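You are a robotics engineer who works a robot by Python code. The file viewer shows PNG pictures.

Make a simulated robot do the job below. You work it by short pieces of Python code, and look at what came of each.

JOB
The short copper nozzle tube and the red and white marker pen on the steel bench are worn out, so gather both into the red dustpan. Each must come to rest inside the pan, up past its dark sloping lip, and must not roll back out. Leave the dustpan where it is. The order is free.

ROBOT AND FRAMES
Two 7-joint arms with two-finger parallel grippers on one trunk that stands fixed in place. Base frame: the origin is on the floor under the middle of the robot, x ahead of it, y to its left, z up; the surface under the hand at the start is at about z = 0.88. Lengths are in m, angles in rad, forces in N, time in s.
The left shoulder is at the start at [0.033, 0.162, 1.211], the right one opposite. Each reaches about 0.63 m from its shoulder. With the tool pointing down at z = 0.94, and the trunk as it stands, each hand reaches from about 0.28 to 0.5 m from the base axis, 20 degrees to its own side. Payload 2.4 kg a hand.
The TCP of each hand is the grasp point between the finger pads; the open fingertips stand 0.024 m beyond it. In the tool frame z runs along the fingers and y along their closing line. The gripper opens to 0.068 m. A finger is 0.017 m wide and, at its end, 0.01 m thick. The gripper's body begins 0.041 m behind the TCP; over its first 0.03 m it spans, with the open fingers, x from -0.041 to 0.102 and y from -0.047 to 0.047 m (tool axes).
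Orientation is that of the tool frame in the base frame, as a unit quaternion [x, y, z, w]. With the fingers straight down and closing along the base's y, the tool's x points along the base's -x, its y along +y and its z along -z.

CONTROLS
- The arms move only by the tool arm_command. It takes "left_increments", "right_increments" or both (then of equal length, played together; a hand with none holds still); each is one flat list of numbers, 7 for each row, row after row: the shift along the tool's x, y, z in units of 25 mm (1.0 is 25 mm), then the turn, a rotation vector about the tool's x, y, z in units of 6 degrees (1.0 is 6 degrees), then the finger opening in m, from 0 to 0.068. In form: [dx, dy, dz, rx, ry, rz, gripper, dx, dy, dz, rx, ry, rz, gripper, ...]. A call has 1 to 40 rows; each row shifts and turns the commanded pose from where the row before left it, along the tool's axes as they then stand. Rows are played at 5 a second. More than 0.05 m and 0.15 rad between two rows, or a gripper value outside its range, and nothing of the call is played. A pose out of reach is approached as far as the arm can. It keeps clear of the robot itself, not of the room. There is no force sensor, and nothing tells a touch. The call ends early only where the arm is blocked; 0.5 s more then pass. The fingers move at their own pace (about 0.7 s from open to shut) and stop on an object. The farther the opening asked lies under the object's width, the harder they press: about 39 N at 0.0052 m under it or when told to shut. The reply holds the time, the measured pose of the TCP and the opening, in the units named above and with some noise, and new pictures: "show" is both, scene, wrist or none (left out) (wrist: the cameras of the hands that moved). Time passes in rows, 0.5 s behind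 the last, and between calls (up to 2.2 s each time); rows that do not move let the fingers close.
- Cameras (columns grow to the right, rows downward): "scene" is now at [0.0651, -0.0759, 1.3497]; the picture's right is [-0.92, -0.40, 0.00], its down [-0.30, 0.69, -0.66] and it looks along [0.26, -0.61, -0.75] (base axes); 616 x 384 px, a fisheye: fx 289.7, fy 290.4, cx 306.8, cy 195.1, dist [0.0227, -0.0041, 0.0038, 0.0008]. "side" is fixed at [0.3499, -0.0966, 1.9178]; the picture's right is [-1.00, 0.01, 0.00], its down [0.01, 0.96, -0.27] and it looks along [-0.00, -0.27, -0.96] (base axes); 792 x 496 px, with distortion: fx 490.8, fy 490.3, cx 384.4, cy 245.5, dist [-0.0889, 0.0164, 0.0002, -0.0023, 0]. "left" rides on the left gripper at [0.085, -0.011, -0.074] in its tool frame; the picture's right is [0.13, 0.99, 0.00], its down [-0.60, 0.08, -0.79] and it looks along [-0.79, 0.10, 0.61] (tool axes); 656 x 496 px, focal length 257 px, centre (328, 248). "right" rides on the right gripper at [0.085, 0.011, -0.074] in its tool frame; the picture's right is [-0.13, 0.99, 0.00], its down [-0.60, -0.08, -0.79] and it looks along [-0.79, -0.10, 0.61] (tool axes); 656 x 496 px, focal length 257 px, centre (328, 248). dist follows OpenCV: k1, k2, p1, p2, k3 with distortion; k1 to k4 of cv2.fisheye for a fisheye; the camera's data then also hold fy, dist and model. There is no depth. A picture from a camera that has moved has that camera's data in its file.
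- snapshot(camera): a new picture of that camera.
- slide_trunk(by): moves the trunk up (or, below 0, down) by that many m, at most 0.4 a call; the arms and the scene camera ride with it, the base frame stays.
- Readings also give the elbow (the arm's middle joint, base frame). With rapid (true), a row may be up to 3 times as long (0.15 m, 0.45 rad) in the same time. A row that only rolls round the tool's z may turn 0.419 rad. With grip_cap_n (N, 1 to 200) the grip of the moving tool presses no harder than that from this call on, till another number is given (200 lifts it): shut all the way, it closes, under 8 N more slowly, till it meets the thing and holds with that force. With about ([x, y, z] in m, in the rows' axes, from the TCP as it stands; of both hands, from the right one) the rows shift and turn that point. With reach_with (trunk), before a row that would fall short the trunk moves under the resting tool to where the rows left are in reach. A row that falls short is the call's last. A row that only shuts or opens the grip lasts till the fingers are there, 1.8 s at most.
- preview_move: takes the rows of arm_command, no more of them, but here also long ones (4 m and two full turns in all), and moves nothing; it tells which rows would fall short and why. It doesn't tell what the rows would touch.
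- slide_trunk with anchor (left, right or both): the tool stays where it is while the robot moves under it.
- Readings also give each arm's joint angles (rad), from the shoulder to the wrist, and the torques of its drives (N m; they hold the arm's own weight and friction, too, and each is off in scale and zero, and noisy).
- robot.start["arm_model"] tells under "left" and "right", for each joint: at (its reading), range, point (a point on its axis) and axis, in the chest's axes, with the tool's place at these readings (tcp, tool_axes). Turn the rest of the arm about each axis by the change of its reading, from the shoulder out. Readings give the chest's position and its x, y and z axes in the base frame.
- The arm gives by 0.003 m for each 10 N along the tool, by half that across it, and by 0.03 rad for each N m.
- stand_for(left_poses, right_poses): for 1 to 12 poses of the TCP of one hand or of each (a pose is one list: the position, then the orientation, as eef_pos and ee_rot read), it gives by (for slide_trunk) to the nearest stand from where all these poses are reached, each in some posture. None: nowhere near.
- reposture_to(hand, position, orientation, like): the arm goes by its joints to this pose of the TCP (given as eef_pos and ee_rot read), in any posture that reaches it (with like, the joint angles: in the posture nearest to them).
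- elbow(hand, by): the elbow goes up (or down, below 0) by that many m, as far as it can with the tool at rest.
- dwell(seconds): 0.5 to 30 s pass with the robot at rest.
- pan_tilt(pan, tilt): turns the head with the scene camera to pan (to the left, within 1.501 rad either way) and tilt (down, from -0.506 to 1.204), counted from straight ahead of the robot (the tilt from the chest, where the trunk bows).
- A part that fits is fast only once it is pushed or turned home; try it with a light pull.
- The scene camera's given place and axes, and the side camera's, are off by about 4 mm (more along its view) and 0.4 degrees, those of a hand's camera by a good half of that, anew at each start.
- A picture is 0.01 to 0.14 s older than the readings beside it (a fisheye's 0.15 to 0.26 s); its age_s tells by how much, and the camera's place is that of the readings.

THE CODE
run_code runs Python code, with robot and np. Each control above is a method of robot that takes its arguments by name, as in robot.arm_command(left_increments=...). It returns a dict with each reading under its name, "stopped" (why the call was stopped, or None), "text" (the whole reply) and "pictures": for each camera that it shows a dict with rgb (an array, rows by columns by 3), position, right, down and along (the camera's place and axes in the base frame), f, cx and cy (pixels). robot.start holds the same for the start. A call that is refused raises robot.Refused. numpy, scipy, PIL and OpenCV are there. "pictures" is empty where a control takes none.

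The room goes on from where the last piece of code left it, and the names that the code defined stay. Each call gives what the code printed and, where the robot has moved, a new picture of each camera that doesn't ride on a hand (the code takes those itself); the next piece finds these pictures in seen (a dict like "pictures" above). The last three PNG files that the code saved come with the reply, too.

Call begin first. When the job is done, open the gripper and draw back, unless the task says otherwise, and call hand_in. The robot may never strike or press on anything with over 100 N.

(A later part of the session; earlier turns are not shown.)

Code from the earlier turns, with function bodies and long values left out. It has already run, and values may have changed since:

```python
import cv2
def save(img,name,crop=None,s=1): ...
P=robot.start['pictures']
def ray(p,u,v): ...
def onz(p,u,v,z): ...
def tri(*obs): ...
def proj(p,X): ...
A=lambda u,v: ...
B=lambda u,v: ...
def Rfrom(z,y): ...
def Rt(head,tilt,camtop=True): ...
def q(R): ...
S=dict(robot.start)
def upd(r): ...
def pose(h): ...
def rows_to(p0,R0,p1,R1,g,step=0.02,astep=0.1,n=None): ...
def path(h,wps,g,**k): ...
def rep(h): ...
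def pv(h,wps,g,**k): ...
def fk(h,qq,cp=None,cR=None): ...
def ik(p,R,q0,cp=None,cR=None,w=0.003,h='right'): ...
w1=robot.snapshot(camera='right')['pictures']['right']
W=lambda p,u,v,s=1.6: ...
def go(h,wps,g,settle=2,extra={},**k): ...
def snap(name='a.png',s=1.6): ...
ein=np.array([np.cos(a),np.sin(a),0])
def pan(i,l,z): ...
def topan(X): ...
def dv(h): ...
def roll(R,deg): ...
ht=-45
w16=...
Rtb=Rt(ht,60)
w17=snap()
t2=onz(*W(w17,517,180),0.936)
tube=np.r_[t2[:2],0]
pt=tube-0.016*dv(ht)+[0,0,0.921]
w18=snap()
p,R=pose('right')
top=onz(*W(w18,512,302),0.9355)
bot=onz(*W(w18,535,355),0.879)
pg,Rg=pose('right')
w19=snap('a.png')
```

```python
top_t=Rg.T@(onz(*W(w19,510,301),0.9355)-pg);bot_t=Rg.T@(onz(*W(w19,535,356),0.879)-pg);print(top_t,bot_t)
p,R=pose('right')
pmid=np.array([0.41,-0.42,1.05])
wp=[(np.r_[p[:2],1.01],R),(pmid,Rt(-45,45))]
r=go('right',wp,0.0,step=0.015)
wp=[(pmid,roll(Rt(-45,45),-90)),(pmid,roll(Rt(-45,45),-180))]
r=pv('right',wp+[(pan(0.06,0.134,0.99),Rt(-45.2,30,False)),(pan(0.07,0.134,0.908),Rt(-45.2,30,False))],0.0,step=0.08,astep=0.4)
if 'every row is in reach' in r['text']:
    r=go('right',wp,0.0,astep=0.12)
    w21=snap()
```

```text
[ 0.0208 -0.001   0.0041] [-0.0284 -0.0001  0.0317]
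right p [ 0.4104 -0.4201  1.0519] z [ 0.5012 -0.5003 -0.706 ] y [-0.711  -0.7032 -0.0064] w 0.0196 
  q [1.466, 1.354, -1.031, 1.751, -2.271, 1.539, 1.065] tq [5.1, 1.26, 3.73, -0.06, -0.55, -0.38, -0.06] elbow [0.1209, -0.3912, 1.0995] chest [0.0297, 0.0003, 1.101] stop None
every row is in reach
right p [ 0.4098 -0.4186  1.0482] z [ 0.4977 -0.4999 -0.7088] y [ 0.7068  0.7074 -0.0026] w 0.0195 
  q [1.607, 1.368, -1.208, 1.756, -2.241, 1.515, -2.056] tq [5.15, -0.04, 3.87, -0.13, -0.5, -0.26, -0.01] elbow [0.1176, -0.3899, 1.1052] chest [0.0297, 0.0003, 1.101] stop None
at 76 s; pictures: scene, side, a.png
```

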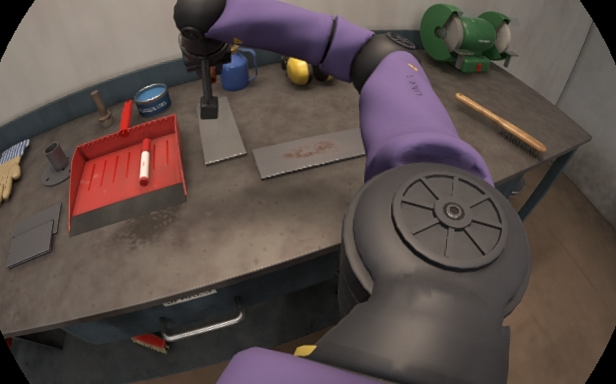

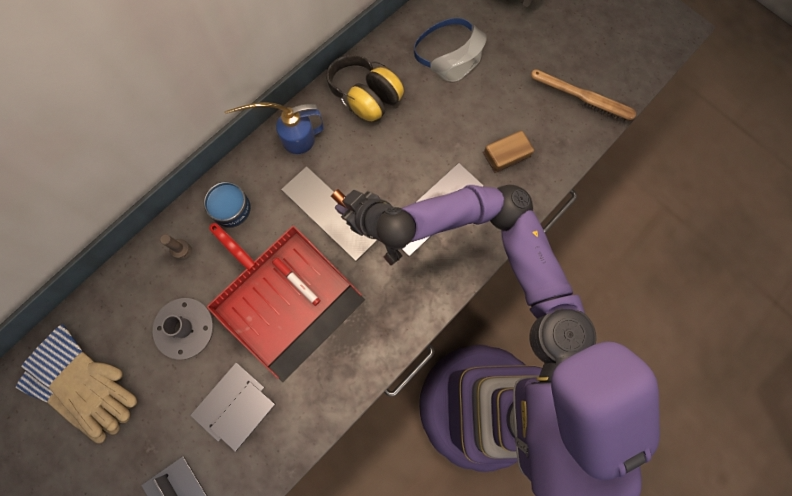

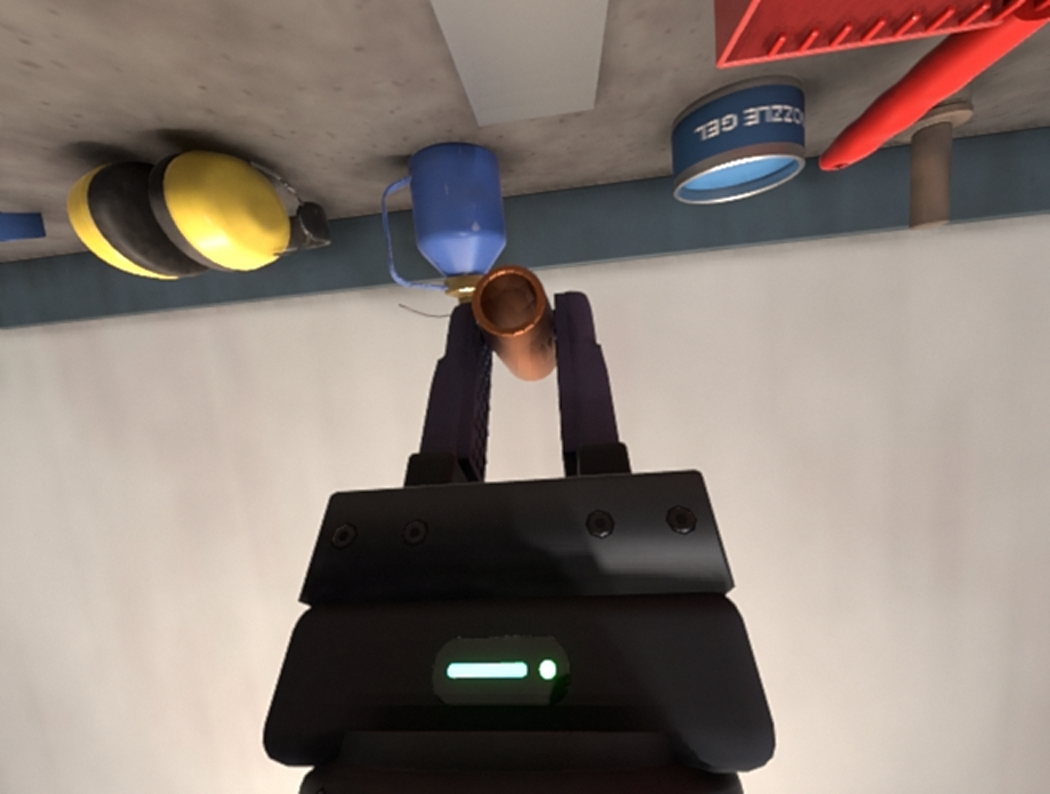

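```python
Rl=Rt(-45.2,30,False)
print('tube ends',Rl@top_t,Rl@bot_t)
r=go('right',[(pan(0.055,0.134,1.01),Rl),(pan(0.067,0.134,0.945),Rl)],0.0,step=0.012,astep=0.08)
w22=snap();print(topan(pose('right')[0]))
sc=robot.snapshot(camera='scene')['pictures']['scene'];save(sc['rgb'],'b.png',(30,70,230,270),5)
```

```text
tube ends [-0.012   0.0107 -0.0139] [ 0.0284 -0.0288 -0.0132]
right p [ 0.5642 -0.2501  0.9452] z [ 0.3546 -0.3597 -0.8631] y [ 0.7072  0.707  -0.0041] w 0.0195 
  q [1.597, 0.337, -1.349, 0.581, -2.236, 1.339, -2.079] tq [10.24, -0.81, 1.74, 0.28, -0.33, -0.25, -0.07] elbow [0.2785, -0.2195, 1.083] chest [0.0319, 0.002, 1.1018] stop None
[0.0683 0.1361 0.9452]
at 82 s; pictures: scene, side, a.png, b.png
```

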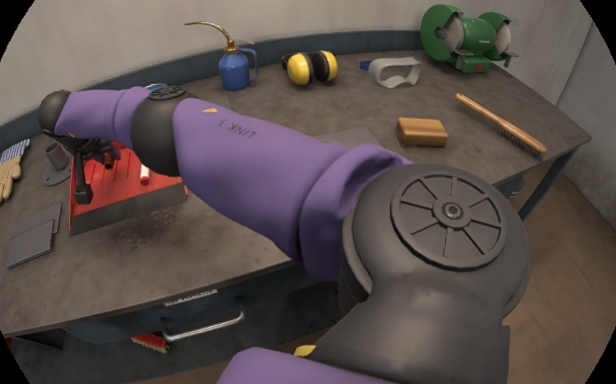

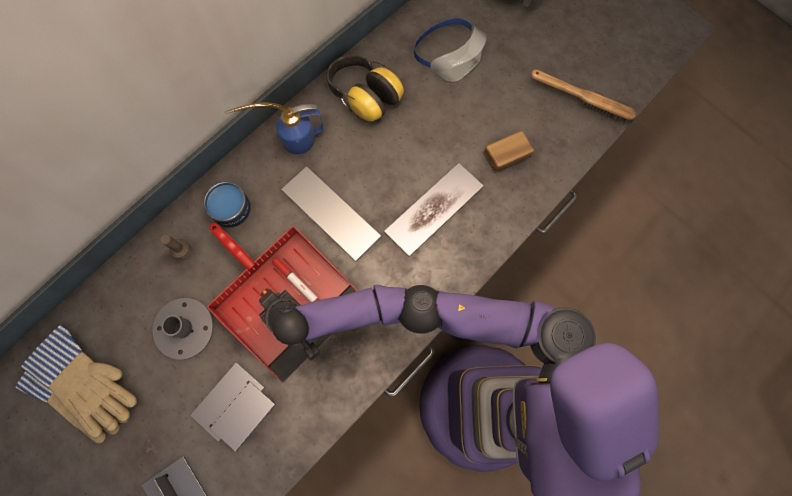

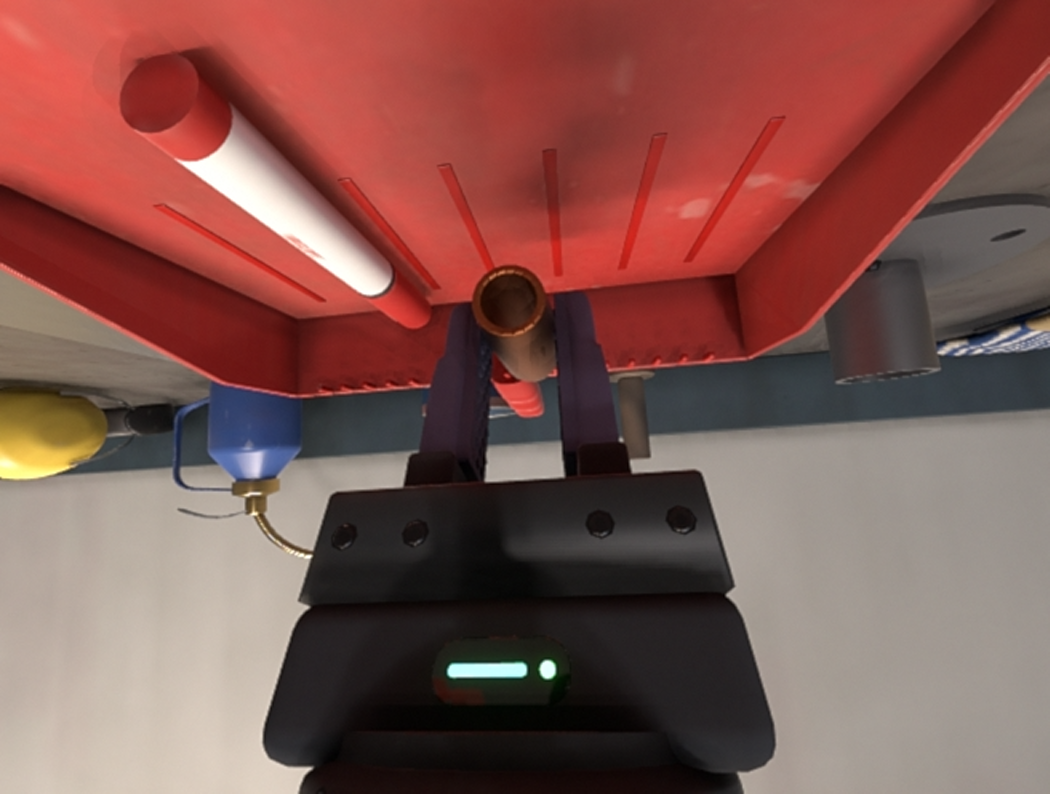

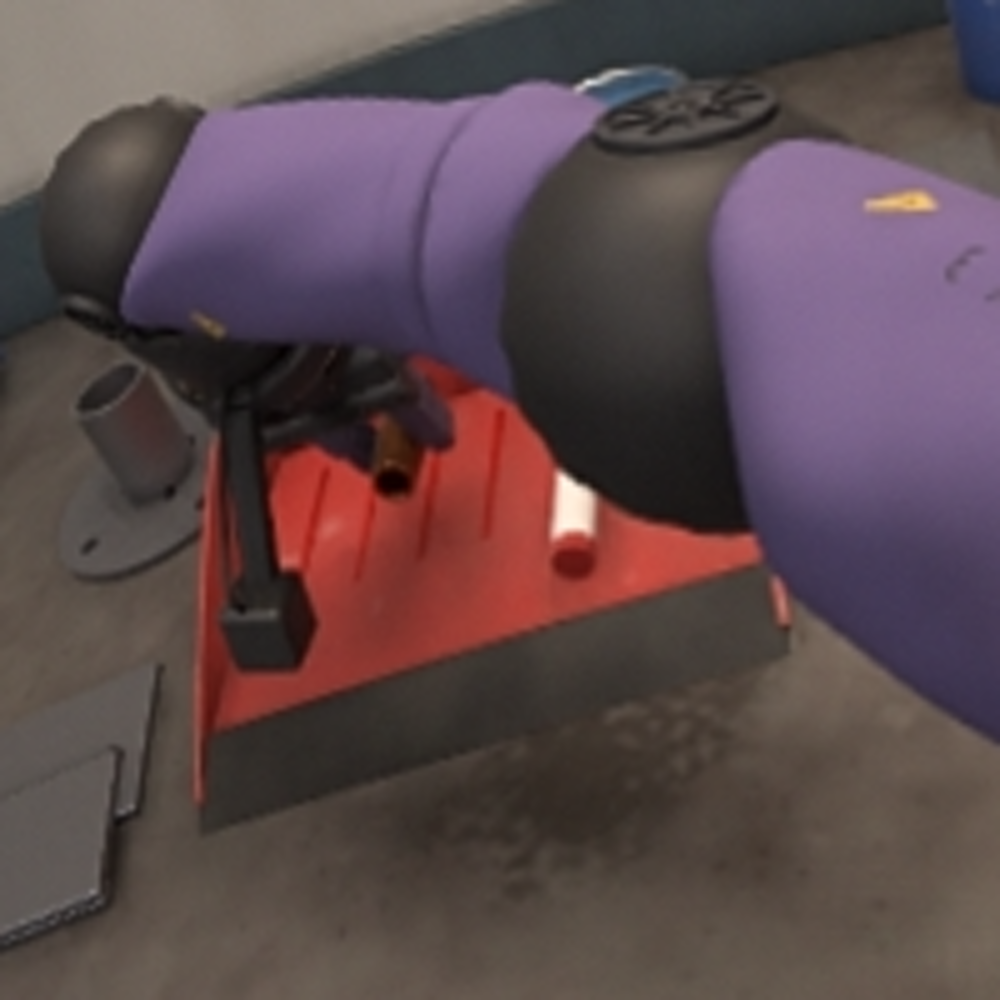

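```python
r=go('right',[(pan(0.070,0.134,0.918),Rl)],0.0,step=0.005)
r=go('right',[(pan(0.070,0.134,0.9105),Rl)],0.0,step=0.002)
w23=snap();print(topan(pose('right')[0]))
for uv in[(445,165),(549,150),(659,134)]: print(topan(onz(*W(w22,*uv),0.8835)))
sc=robot.snapshot(camera='scene')['pictures']['scene'];save(sc['rgb'],'b.png',(30,70,230,270),5)
```

```text
right p [ 0.5658 -0.2509  0.9176] z [ 0.3536 -0.353  -0.8662] y [ 0.706   0.7082 -0.0004] w 0.0195 
  q [1.552, 0.29, -1.353, 0.468, -2.229, 1.251, -2.11] tq [10.68, -0.61, 1.31, 0.81, -0.35, -0.17, 0.01] elbow [0.2814, -0.2068, 1.0736] chest [0.0321, 0.0022, 1.1018] stop None
right p [ 0.5639 -0.255   0.9101] z [ 0.3467 -0.3572 -0.8673] y [ 0.7143  0.6999 -0.0027] w 0.0195 
  q [1.531, 0.325, -1.36, 0.531, -2.238, 1.258, -2.07] tq [10.62, -0.42, 1.57, 0.35, -0.33, -0.22, -0.06] elbow [0.2798, -0.2132, 1.0715] chest [0.032, 0.0021, 1.1018] stop None
[0.0716 0.1324 0.9101]
[0.066  0.1179 0.8835]
[0.0656 0.1481 0.8835]
[0.0652 0.1782 0.8835]
at 86 s; pictures: scene, side, a.png, b.png
```

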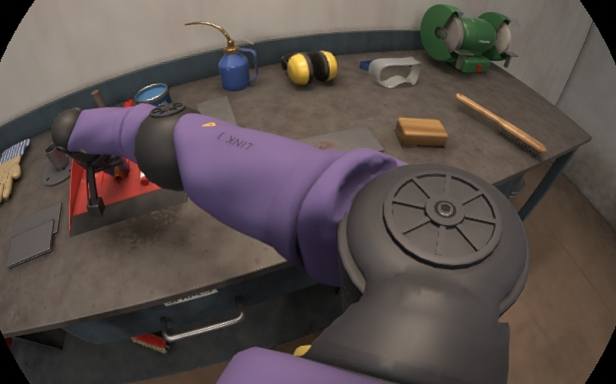

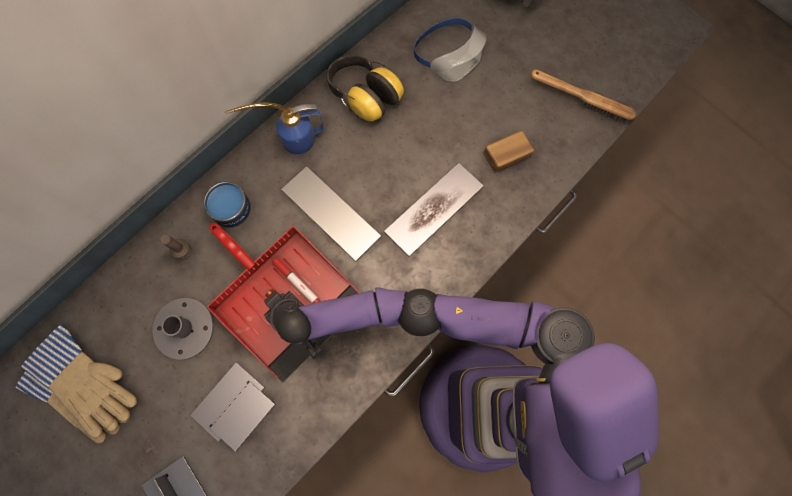

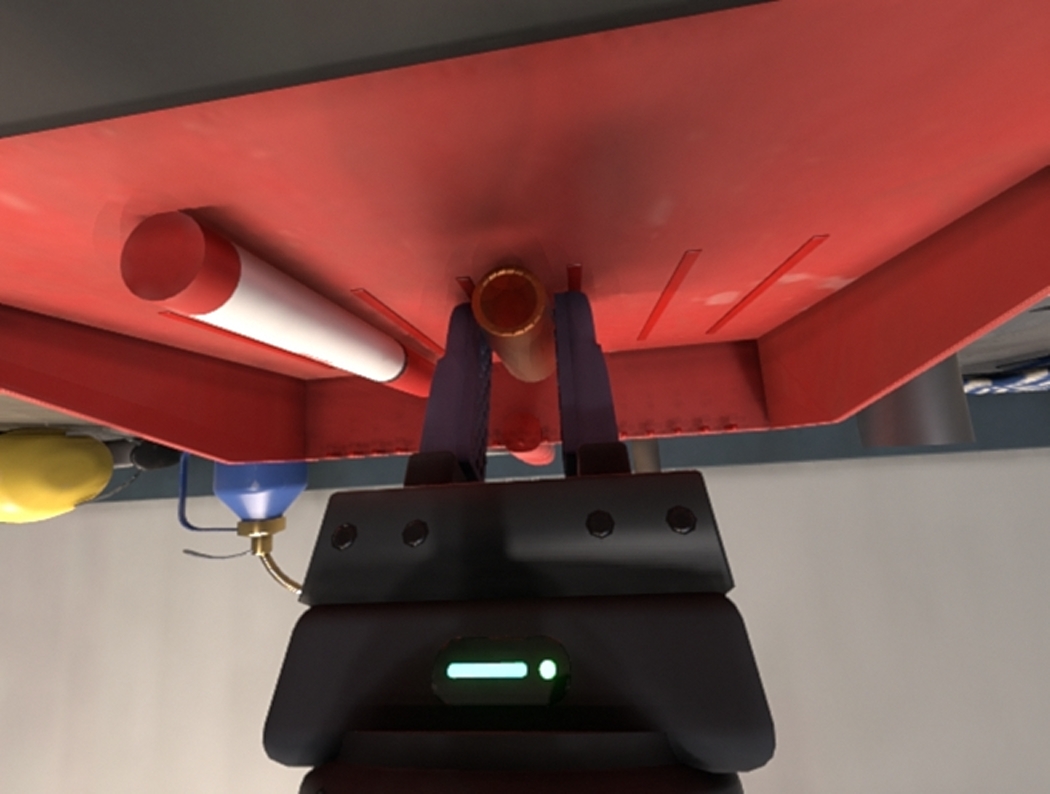

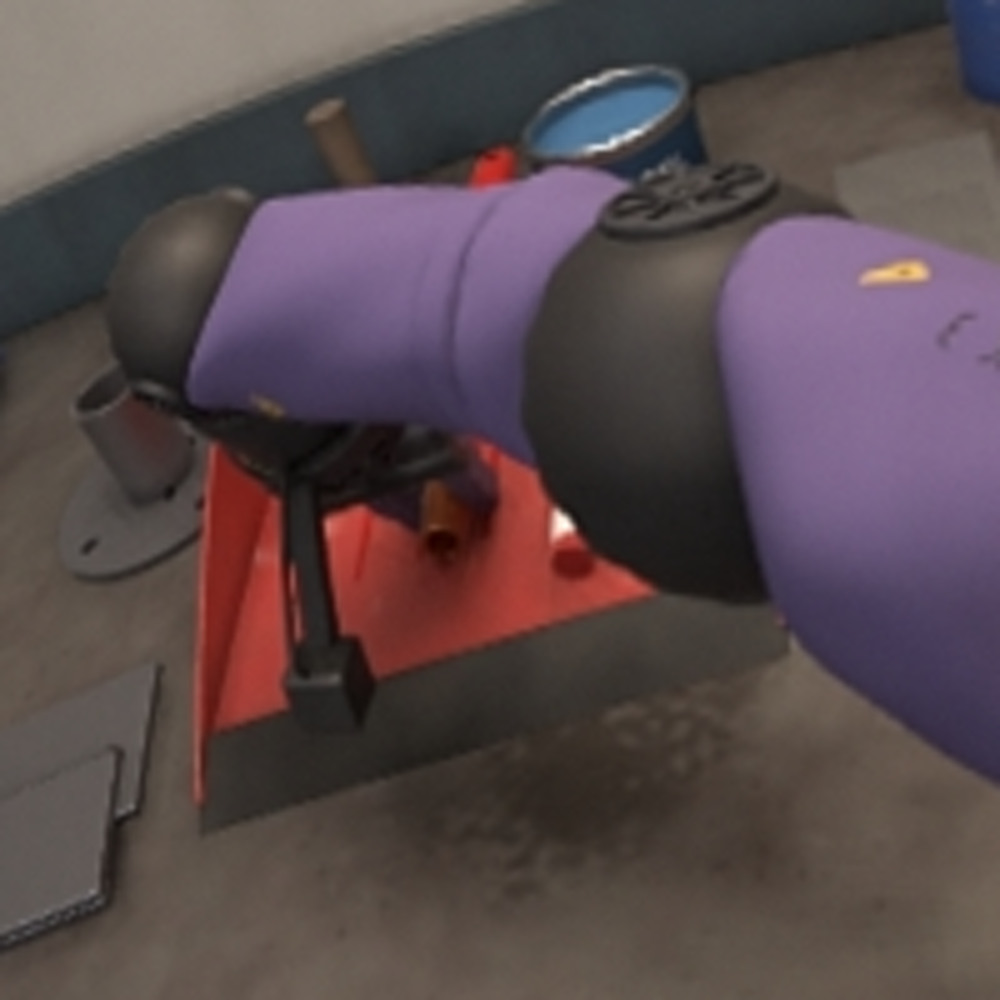

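```python
r=upd(robot.arm_command(right_increments=sum([[0,0,0,0,0,0,g] for g in[0.023]*6+[0.027]*4+[0.031]*4],[])));rep('right')
upd(robot.dwell(seconds=1.0))
w24=snap('a.png')
```

```text
right p [ 0.5644 -0.2548  0.9101] z [ 0.3492 -0.3561 -0.8668] y [ 0.7138  0.7004 -0.0002] w 0.031 
  q [1.531, 0.318, -1.36, 0.518, -2.236, 1.253, -2.072] tq [10.1, -0.32, 1.47, 0.51, -0.26, -0.17, -0.03] elbow [0.2804, -0.2122, 1.0718] chest [0.0319, 0.0021, 1.1018] stop None
at 90 s; pictures: scene, side, a.png
```

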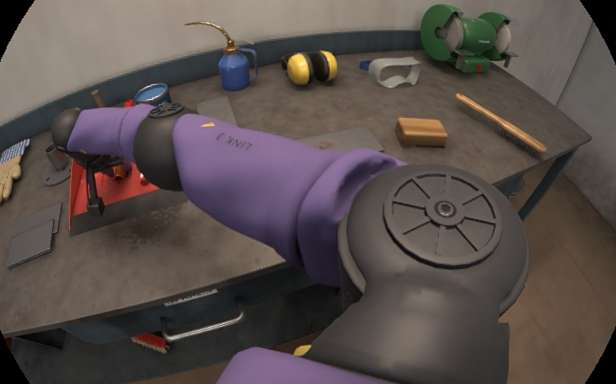

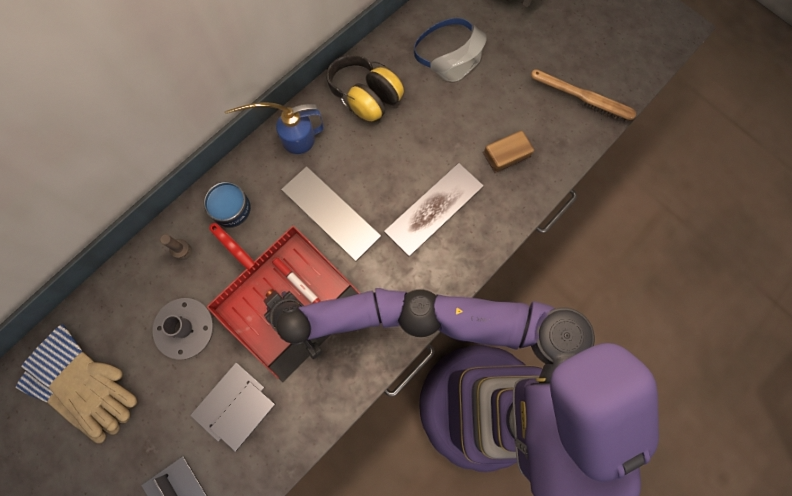

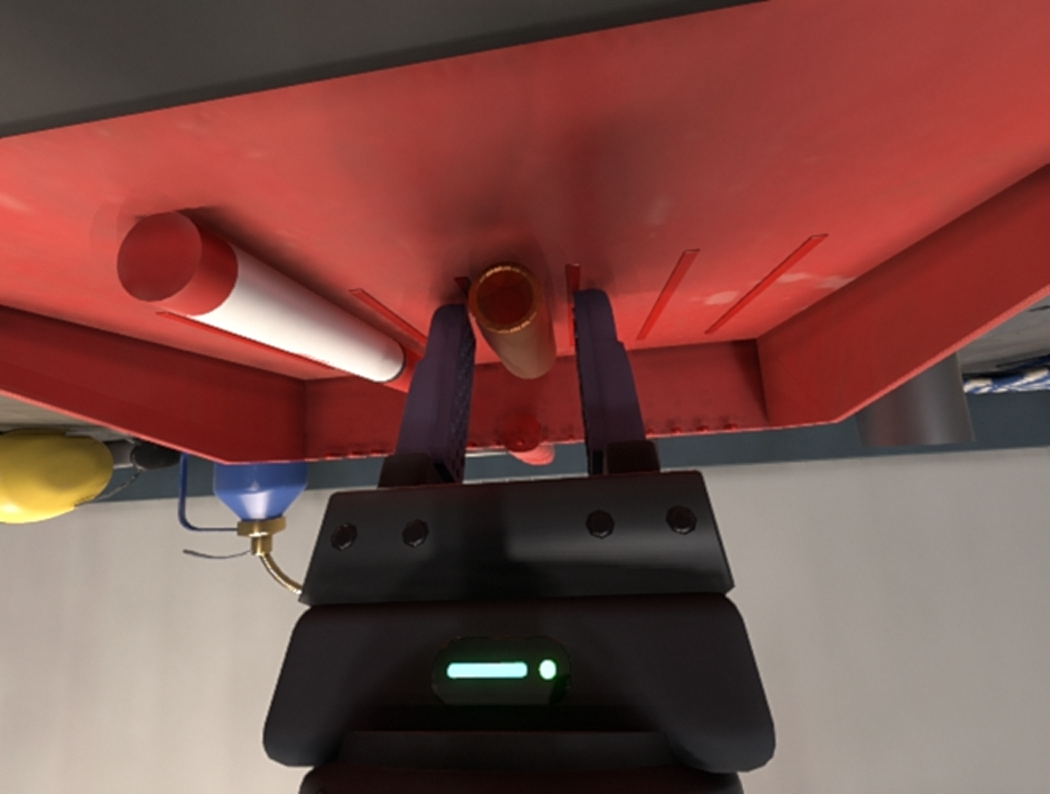

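```python
p,R=pose('right')
r=go('right',[(p+[0,0,0.03]-0.003*ein,R)],0.036,step=0.005,settle=0)
r=go('right',[(pan(0.05,0.13,1.02),Rl)],0.05,step=0.015,settle=0)
wp=[(np.array([0.33,-0.38,1.08]),Rt(-20,25,False))]
r=pv('right',wp,0.068)
if 'every row is in reach' in r['text']: r=go('right',wp,0.068,step=0.02)
s1=robot.snapshot(camera='side')['pictures']['side']
upd(robot.dwell(seconds=6))
s2=robot.snapshot(camera='side')['pictures']['side']
c=lambda s:s['rgb'][210:390,195:375]
save(np.hstack([c(P['side']),c(s1),c(s2)]),'a.png',s=3)
sc=robot.snapshot(camera='scene')['pictures']['scene'];save(sc['rgb'],'b.png',(30,70,230,270),5)
df=np.abs(cv2.GaussianBlur(s2['rgb'].astype(float),(0,0),1)-cv2.GaussianBlur(P['side']['rgb'].astype(float),(0,0),1)).max(2)
save(np.clip(df*4,0,255).astype(np.uint8),'c.png',s=1.4)
```

```text
right p [ 0.5613 -0.2532  0.9421] z [ 0.3516 -0.3549 -0.8662] y [0.7133 0.7008 0.0024] w 0.036 
  q [1.587, 0.372, -1.358, 0.641, -2.225, 1.349, -2.046] tq [10.15, -0.77, 1.77, 0.48, -0.31, -0.16, -0.02] elbow [0.2764, -0.2238, 1.0844] chest [0.0319, 0.0021, 1.1018] stop None
right p [ 0.5451 -0.2432  1.0191] z [ 0.3509 -0.3548 -0.8666] y [ 0.7082  0.706  -0.0023] w 0.0502 
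  q [1.737, 0.447, -1.342, 0.848, -2.182, 1.576, -2.019] tq [9.51, -0.93, 2.33, 0.2, -0.3, -0.21, -0.06] elbow [0.2714, -0.243, 1.1193] chest [0.0318, 0.0019, 1.1018] stop None
every row is in reach
right p [ 0.327  -0.3802  1.0774] z [ 0.3983 -0.1462 -0.9055] y [0.3449 0.9386 0.0002] w 0.0681 
  q [1.756, 1.552, -1.091, 1.878, -1.676, 1.754, -2.515] tq [3.32, -1.26, 3.3, -0.38, -0.21, -0.22, -0.01] elbow [0.0751, -0.4001, 1.1142] chest [0.03, -0.0001, 1.1007] stop None
at 104 s; pictures: scene, side, a.png, b.png, c.png
```

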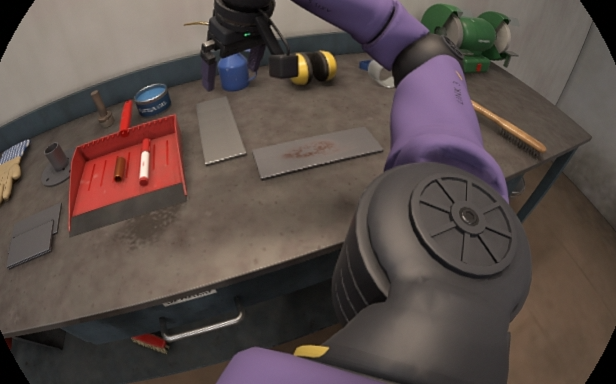

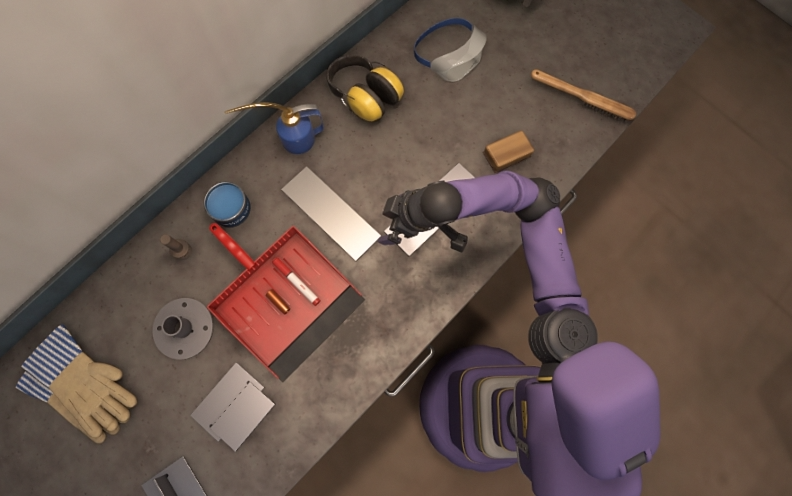

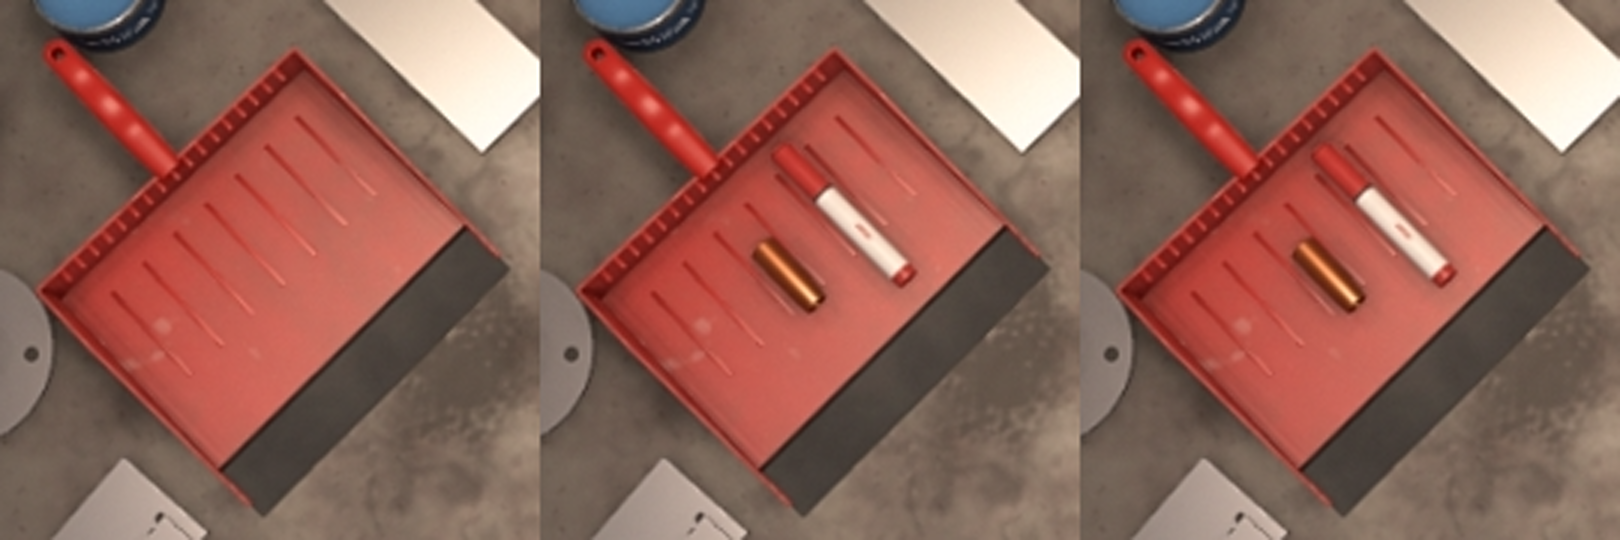

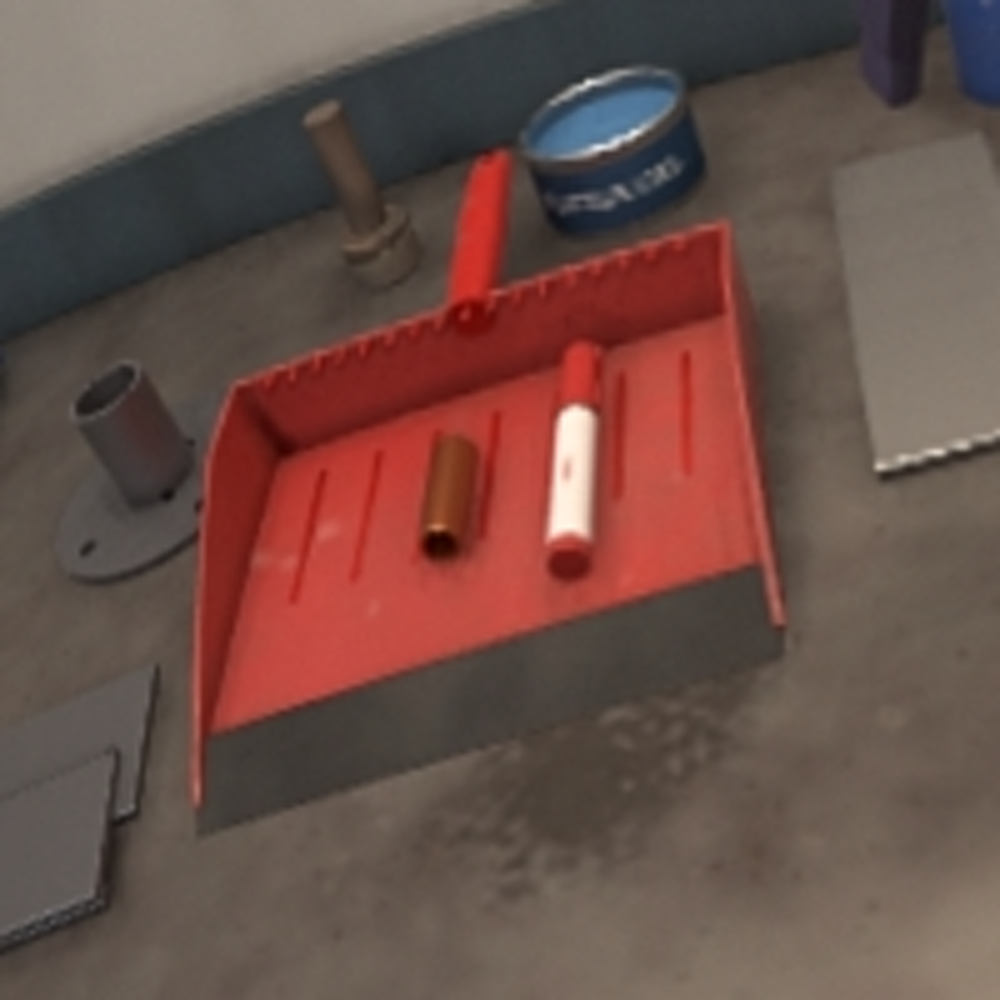

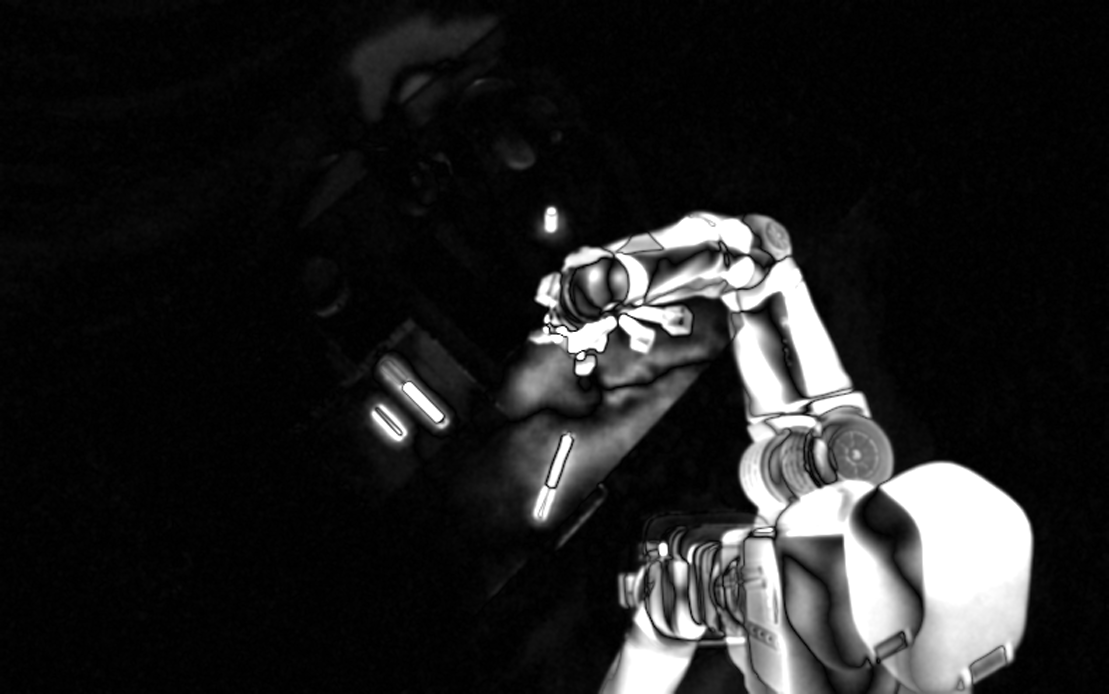

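Request:
hand_in()

```text
Handed in.
```

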